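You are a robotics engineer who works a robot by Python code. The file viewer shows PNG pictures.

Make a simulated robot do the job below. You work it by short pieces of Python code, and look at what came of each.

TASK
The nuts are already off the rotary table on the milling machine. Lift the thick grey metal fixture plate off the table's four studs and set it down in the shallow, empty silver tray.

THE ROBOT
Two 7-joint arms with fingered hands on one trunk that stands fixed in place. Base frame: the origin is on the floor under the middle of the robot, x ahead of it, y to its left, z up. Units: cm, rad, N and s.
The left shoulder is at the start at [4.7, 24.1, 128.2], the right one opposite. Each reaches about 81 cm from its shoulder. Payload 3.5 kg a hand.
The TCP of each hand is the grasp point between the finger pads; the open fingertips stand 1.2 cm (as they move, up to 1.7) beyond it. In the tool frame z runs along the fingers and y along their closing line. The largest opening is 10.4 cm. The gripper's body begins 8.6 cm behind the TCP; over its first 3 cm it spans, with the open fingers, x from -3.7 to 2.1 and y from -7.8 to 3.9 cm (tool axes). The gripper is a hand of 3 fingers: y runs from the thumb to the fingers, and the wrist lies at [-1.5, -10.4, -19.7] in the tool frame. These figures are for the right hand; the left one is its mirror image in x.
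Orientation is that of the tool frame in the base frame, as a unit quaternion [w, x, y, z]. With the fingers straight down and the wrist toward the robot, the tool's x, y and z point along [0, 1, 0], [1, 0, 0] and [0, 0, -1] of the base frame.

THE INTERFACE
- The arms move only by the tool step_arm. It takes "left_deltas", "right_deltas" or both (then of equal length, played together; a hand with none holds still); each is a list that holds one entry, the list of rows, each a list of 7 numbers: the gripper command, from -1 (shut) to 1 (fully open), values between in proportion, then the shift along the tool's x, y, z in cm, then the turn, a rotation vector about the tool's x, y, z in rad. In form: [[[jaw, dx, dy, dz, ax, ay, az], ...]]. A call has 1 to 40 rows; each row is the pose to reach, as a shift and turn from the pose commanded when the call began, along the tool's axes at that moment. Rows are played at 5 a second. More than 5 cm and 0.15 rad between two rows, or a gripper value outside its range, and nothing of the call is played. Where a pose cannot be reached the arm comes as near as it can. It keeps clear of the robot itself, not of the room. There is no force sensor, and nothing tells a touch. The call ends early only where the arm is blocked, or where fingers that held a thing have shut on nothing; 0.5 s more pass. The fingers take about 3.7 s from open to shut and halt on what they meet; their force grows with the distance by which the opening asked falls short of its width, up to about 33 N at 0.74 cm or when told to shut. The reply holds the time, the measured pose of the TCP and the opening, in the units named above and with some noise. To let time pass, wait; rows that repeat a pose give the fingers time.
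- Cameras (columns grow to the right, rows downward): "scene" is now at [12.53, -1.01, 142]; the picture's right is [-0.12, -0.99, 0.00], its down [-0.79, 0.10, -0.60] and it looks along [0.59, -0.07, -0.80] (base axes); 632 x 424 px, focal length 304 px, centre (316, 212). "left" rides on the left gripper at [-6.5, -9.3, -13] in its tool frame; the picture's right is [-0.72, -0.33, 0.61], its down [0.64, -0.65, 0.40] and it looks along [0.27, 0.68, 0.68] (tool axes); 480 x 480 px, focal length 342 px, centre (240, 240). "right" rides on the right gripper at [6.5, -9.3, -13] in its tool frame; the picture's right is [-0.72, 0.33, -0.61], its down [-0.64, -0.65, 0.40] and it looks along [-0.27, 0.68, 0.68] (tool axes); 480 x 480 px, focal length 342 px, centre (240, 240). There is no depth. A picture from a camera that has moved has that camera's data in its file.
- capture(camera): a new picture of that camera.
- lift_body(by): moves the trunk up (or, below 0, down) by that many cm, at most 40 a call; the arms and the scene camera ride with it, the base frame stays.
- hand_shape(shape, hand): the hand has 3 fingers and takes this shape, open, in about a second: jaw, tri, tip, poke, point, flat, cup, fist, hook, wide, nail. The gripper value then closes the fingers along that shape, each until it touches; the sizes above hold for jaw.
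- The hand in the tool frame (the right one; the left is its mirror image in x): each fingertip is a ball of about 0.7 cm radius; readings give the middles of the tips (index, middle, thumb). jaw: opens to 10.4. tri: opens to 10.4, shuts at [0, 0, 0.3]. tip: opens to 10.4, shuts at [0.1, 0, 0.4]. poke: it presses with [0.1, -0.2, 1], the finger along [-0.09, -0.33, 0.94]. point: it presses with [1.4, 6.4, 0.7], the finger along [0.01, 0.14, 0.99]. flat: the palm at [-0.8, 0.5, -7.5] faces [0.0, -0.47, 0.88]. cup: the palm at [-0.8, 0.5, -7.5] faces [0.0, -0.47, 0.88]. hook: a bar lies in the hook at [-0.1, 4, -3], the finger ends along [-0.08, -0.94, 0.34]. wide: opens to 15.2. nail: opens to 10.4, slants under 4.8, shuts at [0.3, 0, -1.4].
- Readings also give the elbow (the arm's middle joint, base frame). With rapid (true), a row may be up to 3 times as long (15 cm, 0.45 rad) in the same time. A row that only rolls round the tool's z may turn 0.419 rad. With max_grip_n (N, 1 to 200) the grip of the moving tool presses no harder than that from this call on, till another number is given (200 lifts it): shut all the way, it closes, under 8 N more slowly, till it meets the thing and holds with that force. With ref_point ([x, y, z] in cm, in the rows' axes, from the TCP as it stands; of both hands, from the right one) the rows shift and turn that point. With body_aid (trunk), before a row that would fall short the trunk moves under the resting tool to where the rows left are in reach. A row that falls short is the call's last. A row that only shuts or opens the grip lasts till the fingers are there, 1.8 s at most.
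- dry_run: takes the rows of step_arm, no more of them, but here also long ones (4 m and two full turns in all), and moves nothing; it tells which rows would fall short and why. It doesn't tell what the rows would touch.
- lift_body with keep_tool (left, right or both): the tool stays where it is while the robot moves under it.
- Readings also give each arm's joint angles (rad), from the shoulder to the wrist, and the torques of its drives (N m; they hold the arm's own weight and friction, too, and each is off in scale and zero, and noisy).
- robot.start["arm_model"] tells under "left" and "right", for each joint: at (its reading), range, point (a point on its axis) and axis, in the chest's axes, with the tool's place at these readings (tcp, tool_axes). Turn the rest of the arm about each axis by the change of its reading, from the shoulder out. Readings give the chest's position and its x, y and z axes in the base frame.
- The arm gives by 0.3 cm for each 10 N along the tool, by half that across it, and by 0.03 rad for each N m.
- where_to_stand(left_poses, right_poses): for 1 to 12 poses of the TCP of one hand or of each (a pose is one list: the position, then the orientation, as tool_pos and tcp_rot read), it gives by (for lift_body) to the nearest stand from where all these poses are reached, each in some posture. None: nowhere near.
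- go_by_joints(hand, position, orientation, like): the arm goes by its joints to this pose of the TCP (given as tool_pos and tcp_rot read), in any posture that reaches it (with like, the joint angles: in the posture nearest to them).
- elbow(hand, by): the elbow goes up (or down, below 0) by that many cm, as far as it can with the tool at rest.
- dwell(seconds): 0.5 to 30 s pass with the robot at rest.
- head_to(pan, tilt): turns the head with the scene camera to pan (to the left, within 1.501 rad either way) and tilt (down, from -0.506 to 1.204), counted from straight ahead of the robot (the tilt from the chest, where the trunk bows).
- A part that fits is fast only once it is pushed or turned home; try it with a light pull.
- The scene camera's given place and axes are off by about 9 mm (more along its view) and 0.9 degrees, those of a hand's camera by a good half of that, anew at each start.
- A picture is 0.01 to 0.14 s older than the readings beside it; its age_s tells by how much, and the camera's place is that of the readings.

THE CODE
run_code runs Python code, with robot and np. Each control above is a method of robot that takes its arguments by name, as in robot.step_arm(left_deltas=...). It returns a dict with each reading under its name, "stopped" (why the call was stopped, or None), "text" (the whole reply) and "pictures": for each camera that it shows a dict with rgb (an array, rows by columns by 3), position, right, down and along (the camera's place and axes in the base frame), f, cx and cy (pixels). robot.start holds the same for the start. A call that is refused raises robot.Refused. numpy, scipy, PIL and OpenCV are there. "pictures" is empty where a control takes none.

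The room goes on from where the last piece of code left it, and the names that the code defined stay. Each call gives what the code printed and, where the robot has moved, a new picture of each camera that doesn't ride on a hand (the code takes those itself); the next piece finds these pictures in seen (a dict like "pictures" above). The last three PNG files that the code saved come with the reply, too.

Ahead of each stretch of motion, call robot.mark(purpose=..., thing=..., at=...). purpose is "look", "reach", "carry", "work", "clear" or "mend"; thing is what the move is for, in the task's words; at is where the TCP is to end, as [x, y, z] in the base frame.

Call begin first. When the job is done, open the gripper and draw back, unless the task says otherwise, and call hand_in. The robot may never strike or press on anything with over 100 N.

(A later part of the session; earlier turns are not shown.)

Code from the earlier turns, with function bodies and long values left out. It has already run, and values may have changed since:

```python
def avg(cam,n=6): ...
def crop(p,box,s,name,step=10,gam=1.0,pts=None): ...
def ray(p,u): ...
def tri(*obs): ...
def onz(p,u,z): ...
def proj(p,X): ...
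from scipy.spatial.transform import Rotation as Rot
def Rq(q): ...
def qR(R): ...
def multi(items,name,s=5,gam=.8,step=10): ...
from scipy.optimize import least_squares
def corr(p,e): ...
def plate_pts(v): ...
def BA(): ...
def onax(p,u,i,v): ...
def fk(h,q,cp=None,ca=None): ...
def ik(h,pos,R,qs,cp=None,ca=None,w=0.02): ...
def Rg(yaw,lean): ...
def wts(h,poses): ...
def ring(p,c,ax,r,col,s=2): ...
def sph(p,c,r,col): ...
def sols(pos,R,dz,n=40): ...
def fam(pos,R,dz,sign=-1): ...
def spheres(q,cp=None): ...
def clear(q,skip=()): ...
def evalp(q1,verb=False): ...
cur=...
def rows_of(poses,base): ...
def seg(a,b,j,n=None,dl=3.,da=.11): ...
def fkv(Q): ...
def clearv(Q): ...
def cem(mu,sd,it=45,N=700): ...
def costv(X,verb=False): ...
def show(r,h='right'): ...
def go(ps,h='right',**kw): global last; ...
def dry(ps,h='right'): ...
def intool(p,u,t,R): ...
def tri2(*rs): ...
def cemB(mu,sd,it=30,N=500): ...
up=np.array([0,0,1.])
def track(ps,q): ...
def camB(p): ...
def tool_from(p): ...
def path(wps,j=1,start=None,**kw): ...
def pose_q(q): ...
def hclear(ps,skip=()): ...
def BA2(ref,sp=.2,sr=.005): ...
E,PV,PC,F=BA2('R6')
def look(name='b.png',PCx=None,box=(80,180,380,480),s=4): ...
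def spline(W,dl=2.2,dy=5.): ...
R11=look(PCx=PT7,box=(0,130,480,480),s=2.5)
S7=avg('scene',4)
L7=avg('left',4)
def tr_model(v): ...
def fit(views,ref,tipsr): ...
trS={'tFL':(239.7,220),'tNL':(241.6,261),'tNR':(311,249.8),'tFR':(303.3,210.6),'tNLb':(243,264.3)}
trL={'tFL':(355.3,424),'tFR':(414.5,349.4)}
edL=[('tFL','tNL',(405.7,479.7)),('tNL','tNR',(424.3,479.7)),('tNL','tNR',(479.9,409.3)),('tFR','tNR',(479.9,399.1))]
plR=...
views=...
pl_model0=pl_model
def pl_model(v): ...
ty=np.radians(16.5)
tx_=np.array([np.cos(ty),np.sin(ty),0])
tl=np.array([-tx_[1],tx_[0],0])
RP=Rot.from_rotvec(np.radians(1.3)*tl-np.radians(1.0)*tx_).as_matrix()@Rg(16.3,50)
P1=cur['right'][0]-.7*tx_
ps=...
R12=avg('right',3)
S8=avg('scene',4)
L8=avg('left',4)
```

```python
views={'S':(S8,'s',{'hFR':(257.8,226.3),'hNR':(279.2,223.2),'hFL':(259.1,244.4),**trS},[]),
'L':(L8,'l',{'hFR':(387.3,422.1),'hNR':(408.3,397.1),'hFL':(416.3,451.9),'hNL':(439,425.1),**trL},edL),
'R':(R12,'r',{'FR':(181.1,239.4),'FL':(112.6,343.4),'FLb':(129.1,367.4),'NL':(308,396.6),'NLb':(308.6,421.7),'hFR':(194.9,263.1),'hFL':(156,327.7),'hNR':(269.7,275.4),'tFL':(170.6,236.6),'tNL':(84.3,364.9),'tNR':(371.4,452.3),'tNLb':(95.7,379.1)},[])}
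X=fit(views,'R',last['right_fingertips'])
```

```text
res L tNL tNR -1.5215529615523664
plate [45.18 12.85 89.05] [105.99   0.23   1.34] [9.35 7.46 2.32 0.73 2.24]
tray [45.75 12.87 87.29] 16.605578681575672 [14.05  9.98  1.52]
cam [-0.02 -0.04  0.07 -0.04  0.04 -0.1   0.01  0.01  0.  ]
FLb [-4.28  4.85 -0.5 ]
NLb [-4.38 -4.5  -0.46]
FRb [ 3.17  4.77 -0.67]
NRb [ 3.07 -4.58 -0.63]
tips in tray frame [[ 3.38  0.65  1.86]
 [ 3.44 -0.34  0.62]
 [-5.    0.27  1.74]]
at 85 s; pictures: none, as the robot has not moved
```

```python
P2=cur['right'][0].copy()
r=go([(-1,P2+.1*tx_*min(1,h/.5)-h*up,RP) for h in (.25,.5,.7,.9,1.08)])
R13=avg('right',3);crop(R13,(40,210,400,480),3.5,'b.png',step=20,gam=.8)
```

```text
stopped None t 85.9
  tool_pos [45.22, 12.73, 88.44]
  tcp_rot [-0.334, 0.548, 0.726, 0.247]
  opening 6.34
  fingertips [[0.58, 4.13, 0.37], [-1.02, 4.13, 0.42], [-0.02, -4.28, 0.26]]
  joint angles [0.654, 0.187, -1.079, 1.377, 0.789, -0.531, 0.86]
  joint torques [9.19, -0.73, 2.01, 1.38, 0.03, -0.28, 0.15]
  elbow [22.36, -27.07, 103.71]
  chest [2.69, 0.03, 128.38] [0.0736, -0.0001, 0.9973]
  err [-0.1   0.1   0.62] [ 0.33 -0.81 -0.19]
at 86 s; pictures: scene, b.png
```

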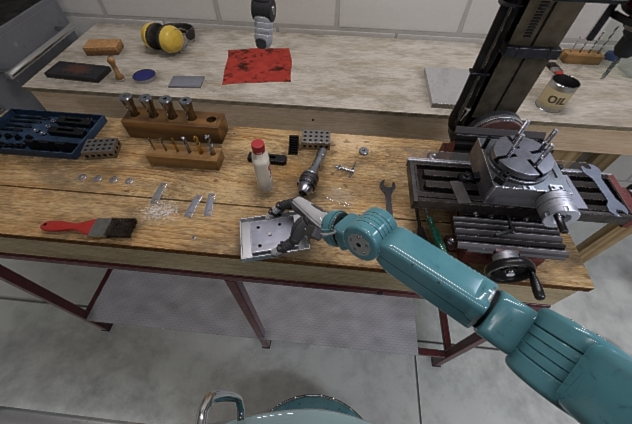

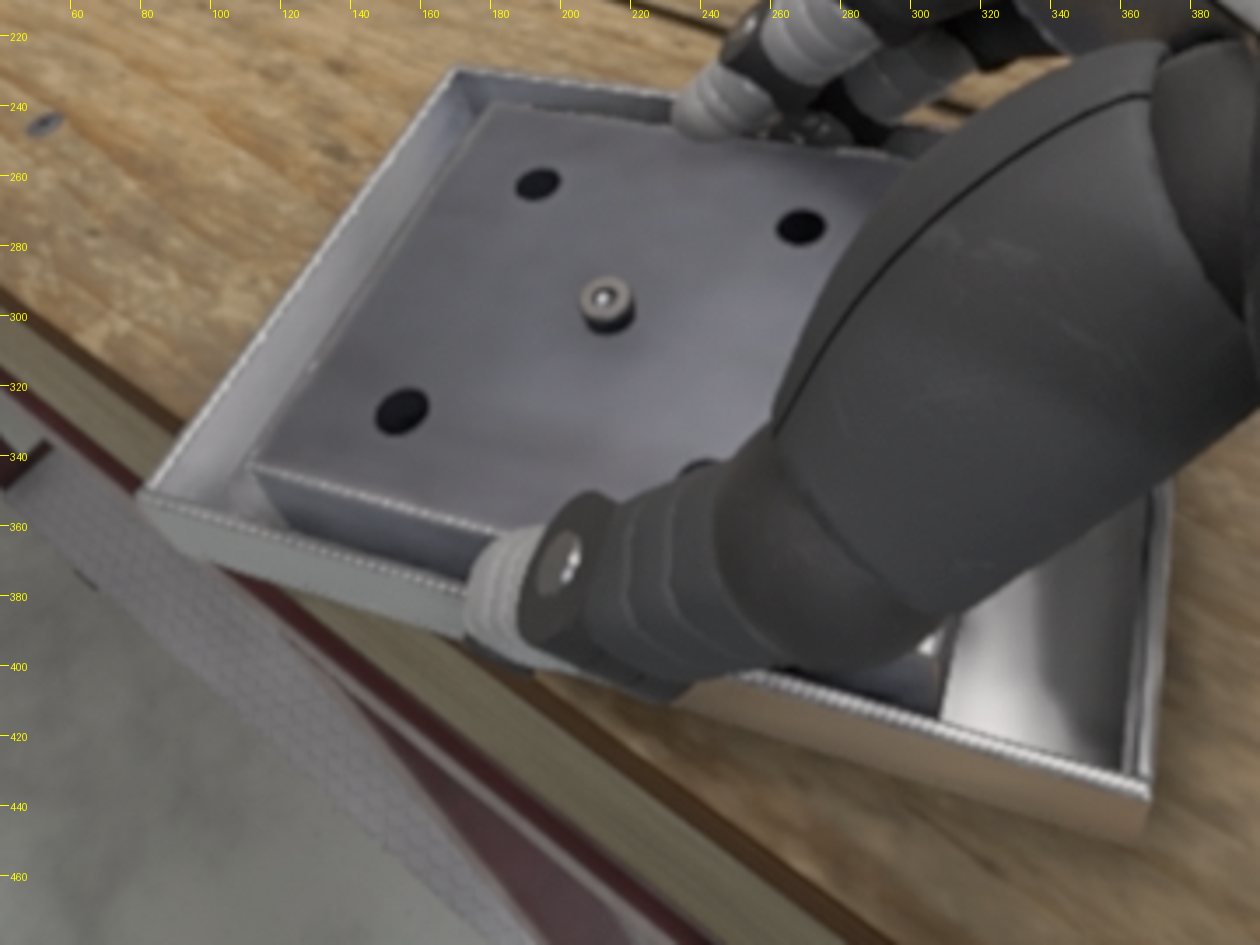

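```python
P3=cur['right'][0].copy();end=P3+14*up-9*tl-4*tx_
robot.mark(purpose='clear',thing='fixture plate',at=[float(v) for v in end])
r=go([(.56,P3,RP)])
ft=np.array(r['right_fingertips'])
if ft[1,1]-ft[2,1]>9.0:
    ps=[(.56,P3+.5*up,RP),(.6,P3+1.4*up,RP),(.8,P3+3*up-.3*tl,RP),(1,P3+5.5*up-1.5*tl-.5*tx_,RP),(1,P3+8.5*up-3.8*tl-1.5*tx_,RP),(1,P3+11.3*up-6.3*tl-2.7*tx_,RP),(1,P3+13.2*up-8.2*tl-3.6*tx_,RP),(1,end,RP)]
    r=go(ps)
S9=avg('scene',4);R14=avg('right',3);L9=avg('left',3)
multi([(S9,(225,185,335,280)),(L9,(345,340,480,480))],'a.png',s=6,gam=1);crop(R14,(0,0,480,480),2,'b.png',step=50,gam=.8);crop(S9,(380,0,632,310),3.5,'c.png',step=20,gam=.8)
```

```text
stopped None t 87.5
  tool_pos [45.03, 12.72, 88.34]
  tcp_rot [-0.334, 0.547, 0.727, 0.246]
  opening 8.39
  fingertips [[0.6, 4.88, 0.38], [-0.97, 5.12, 0.43], [-0.01, -4.94, 0.31]]
  joint angles [0.654, 0.183, -1.082, 1.372, 0.794, -0.525, 0.857]
  joint torques [11.25, 0.38, 2.54, 0.69, -0.21, -0.17, 0.08]
  elbow [22.4, -26.91, 103.57]
  chest [2.67, -0.04, 128.32] [0.0731, -0.0001, 0.9973]
  err [-0.29  0.09  0.52] [ 0.26 -0.81 -0.  ]
stopped None t 89.6
  tool_pos [43.82, 2.91, 101.9]
  tcp_rot [-0.339, 0.55, 0.725, 0.24]
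  opening 10.09
  fingertips [[0.57, 5.84, 0.25], [-1.19, 6.01, 0.4], [0.06, -6.0, 0.16]]
  joint angles [0.731, 0.532, -0.92, 1.929, 0.927, -0.86, 1.04]
  joint torques [12.99, 1.56, 4.44, 2.79, 0.07, 0.84, -0.04]
  elbow [22.9, -37.58, 107.95]
  chest [2.59, 0.02, 128.21] [0.0742, 0.0, 0.9972]
  err [-0.23  0.05  0.08] [ 0.02  0.14 -0.01]
at 90 s; pictures: scene, a.png, b.png, c.png
```

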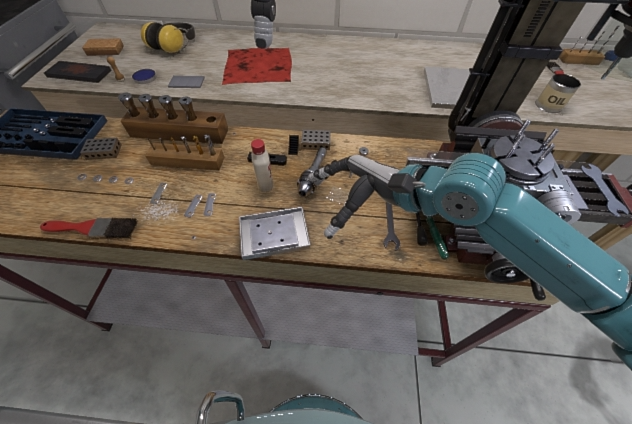

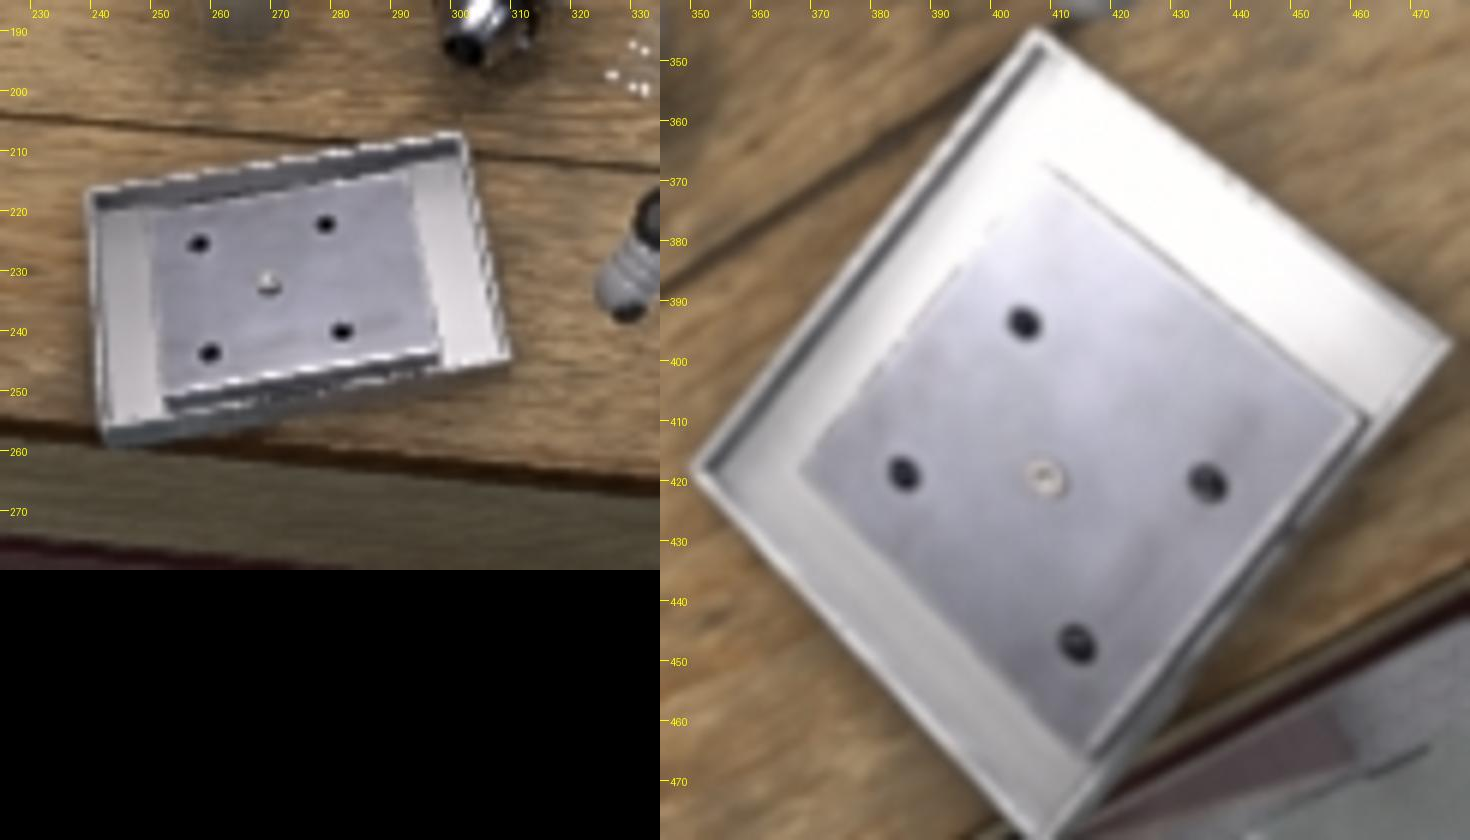

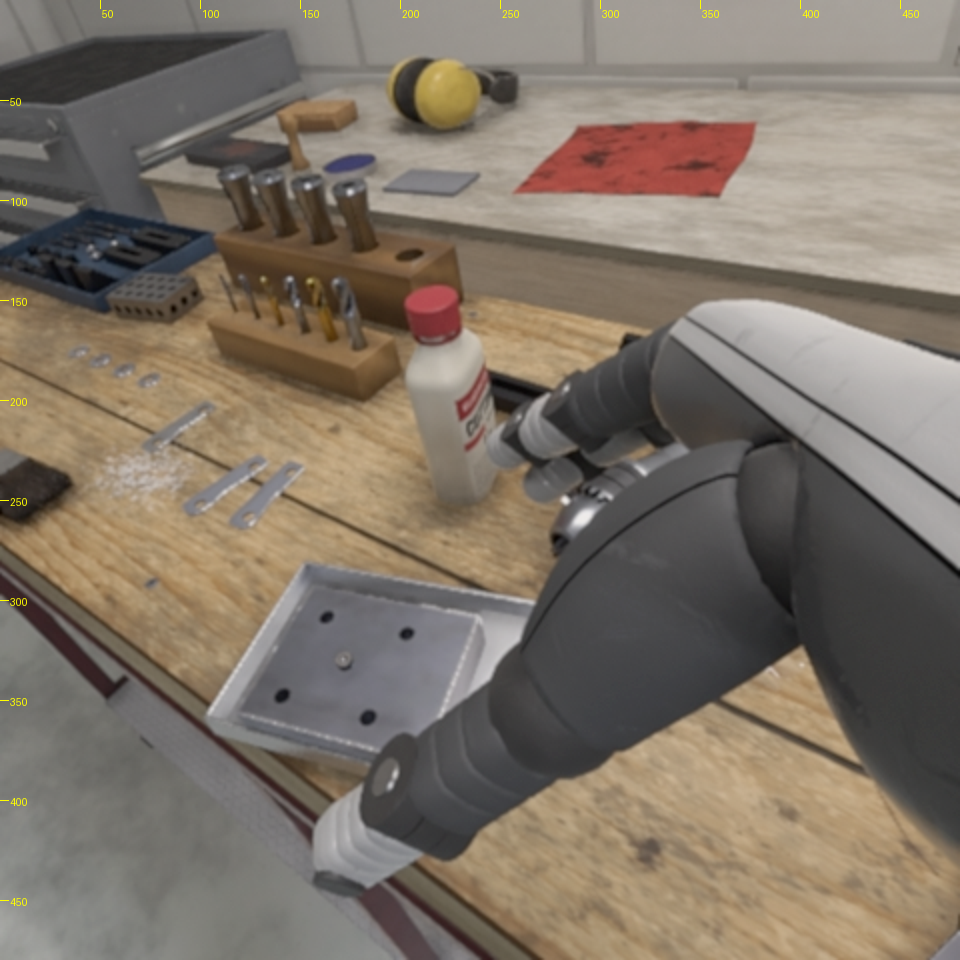

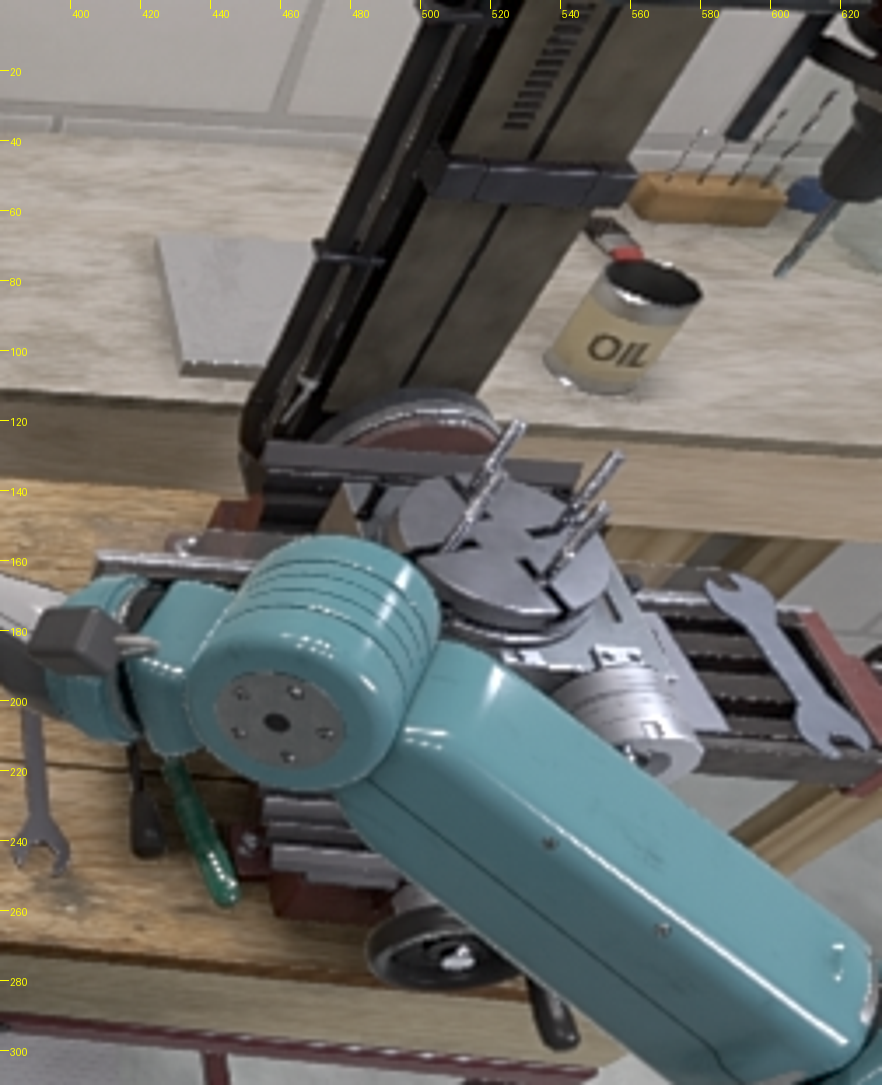

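```python
views={'S':(S9,'s',{'hFR':(258.2,225.7),'hNR':(279.2,222.3),'hFL':(260,243.8),'hNL':(282,240.2),'tFL':(239,216.2),'tFR':(302.3,206.6),'tNR':(310.3,245),'tNL':(241.2,256.7)},[]),
'L':(L9,'l',{'hFR':(385.7,418.8),'hNR':(405.7,393.8),'hFL':(414.5,447.3),'hNL':(436.3,420.5),'tFL':(349.5,418.3),'tFR':(407.3,344.3),'tNR':(477.3,397.3)},[]),
'R':(R14,'r',{'hFR':(163.3,308.5),'hNR':(203.3,316.7),'hFL':(141.3,347.7),'hNL':(184,358.7),'tFL':(152.5,281.3),'tNL':(103,358)},[])}
X=fit(views,'R',last['right_fingertips'])
```

```text
plate [45.94 13.09 88.3 ] [107.01  -0.46  -0.58] [9.36 7.47 2.22 0.78 2.25]
tray [46.98 13.44 87.06] 16.826118531199782 [14.14 10.01 -1.79]
cam [-0.11 -0.1   0.14 -0.15  0.   -0.02  0.01  0.02 -0.02]
FLb [-4.83  4.66 -0.98]
NLb [-4.8  -4.7  -1.05]
FRb [ 2.64  4.68 -0.9 ]
NRb [ 2.67 -4.68 -0.98]
tips in tray frame [[ -0.13  -8.76  15.14]
 [ -0.    -9.8   13.71]
 [-11.98  -9.07  15.08]]
at 90 s; pictures: none, as the robot has not moved
```

Request:
hand_in()

```text
Handed in.
```

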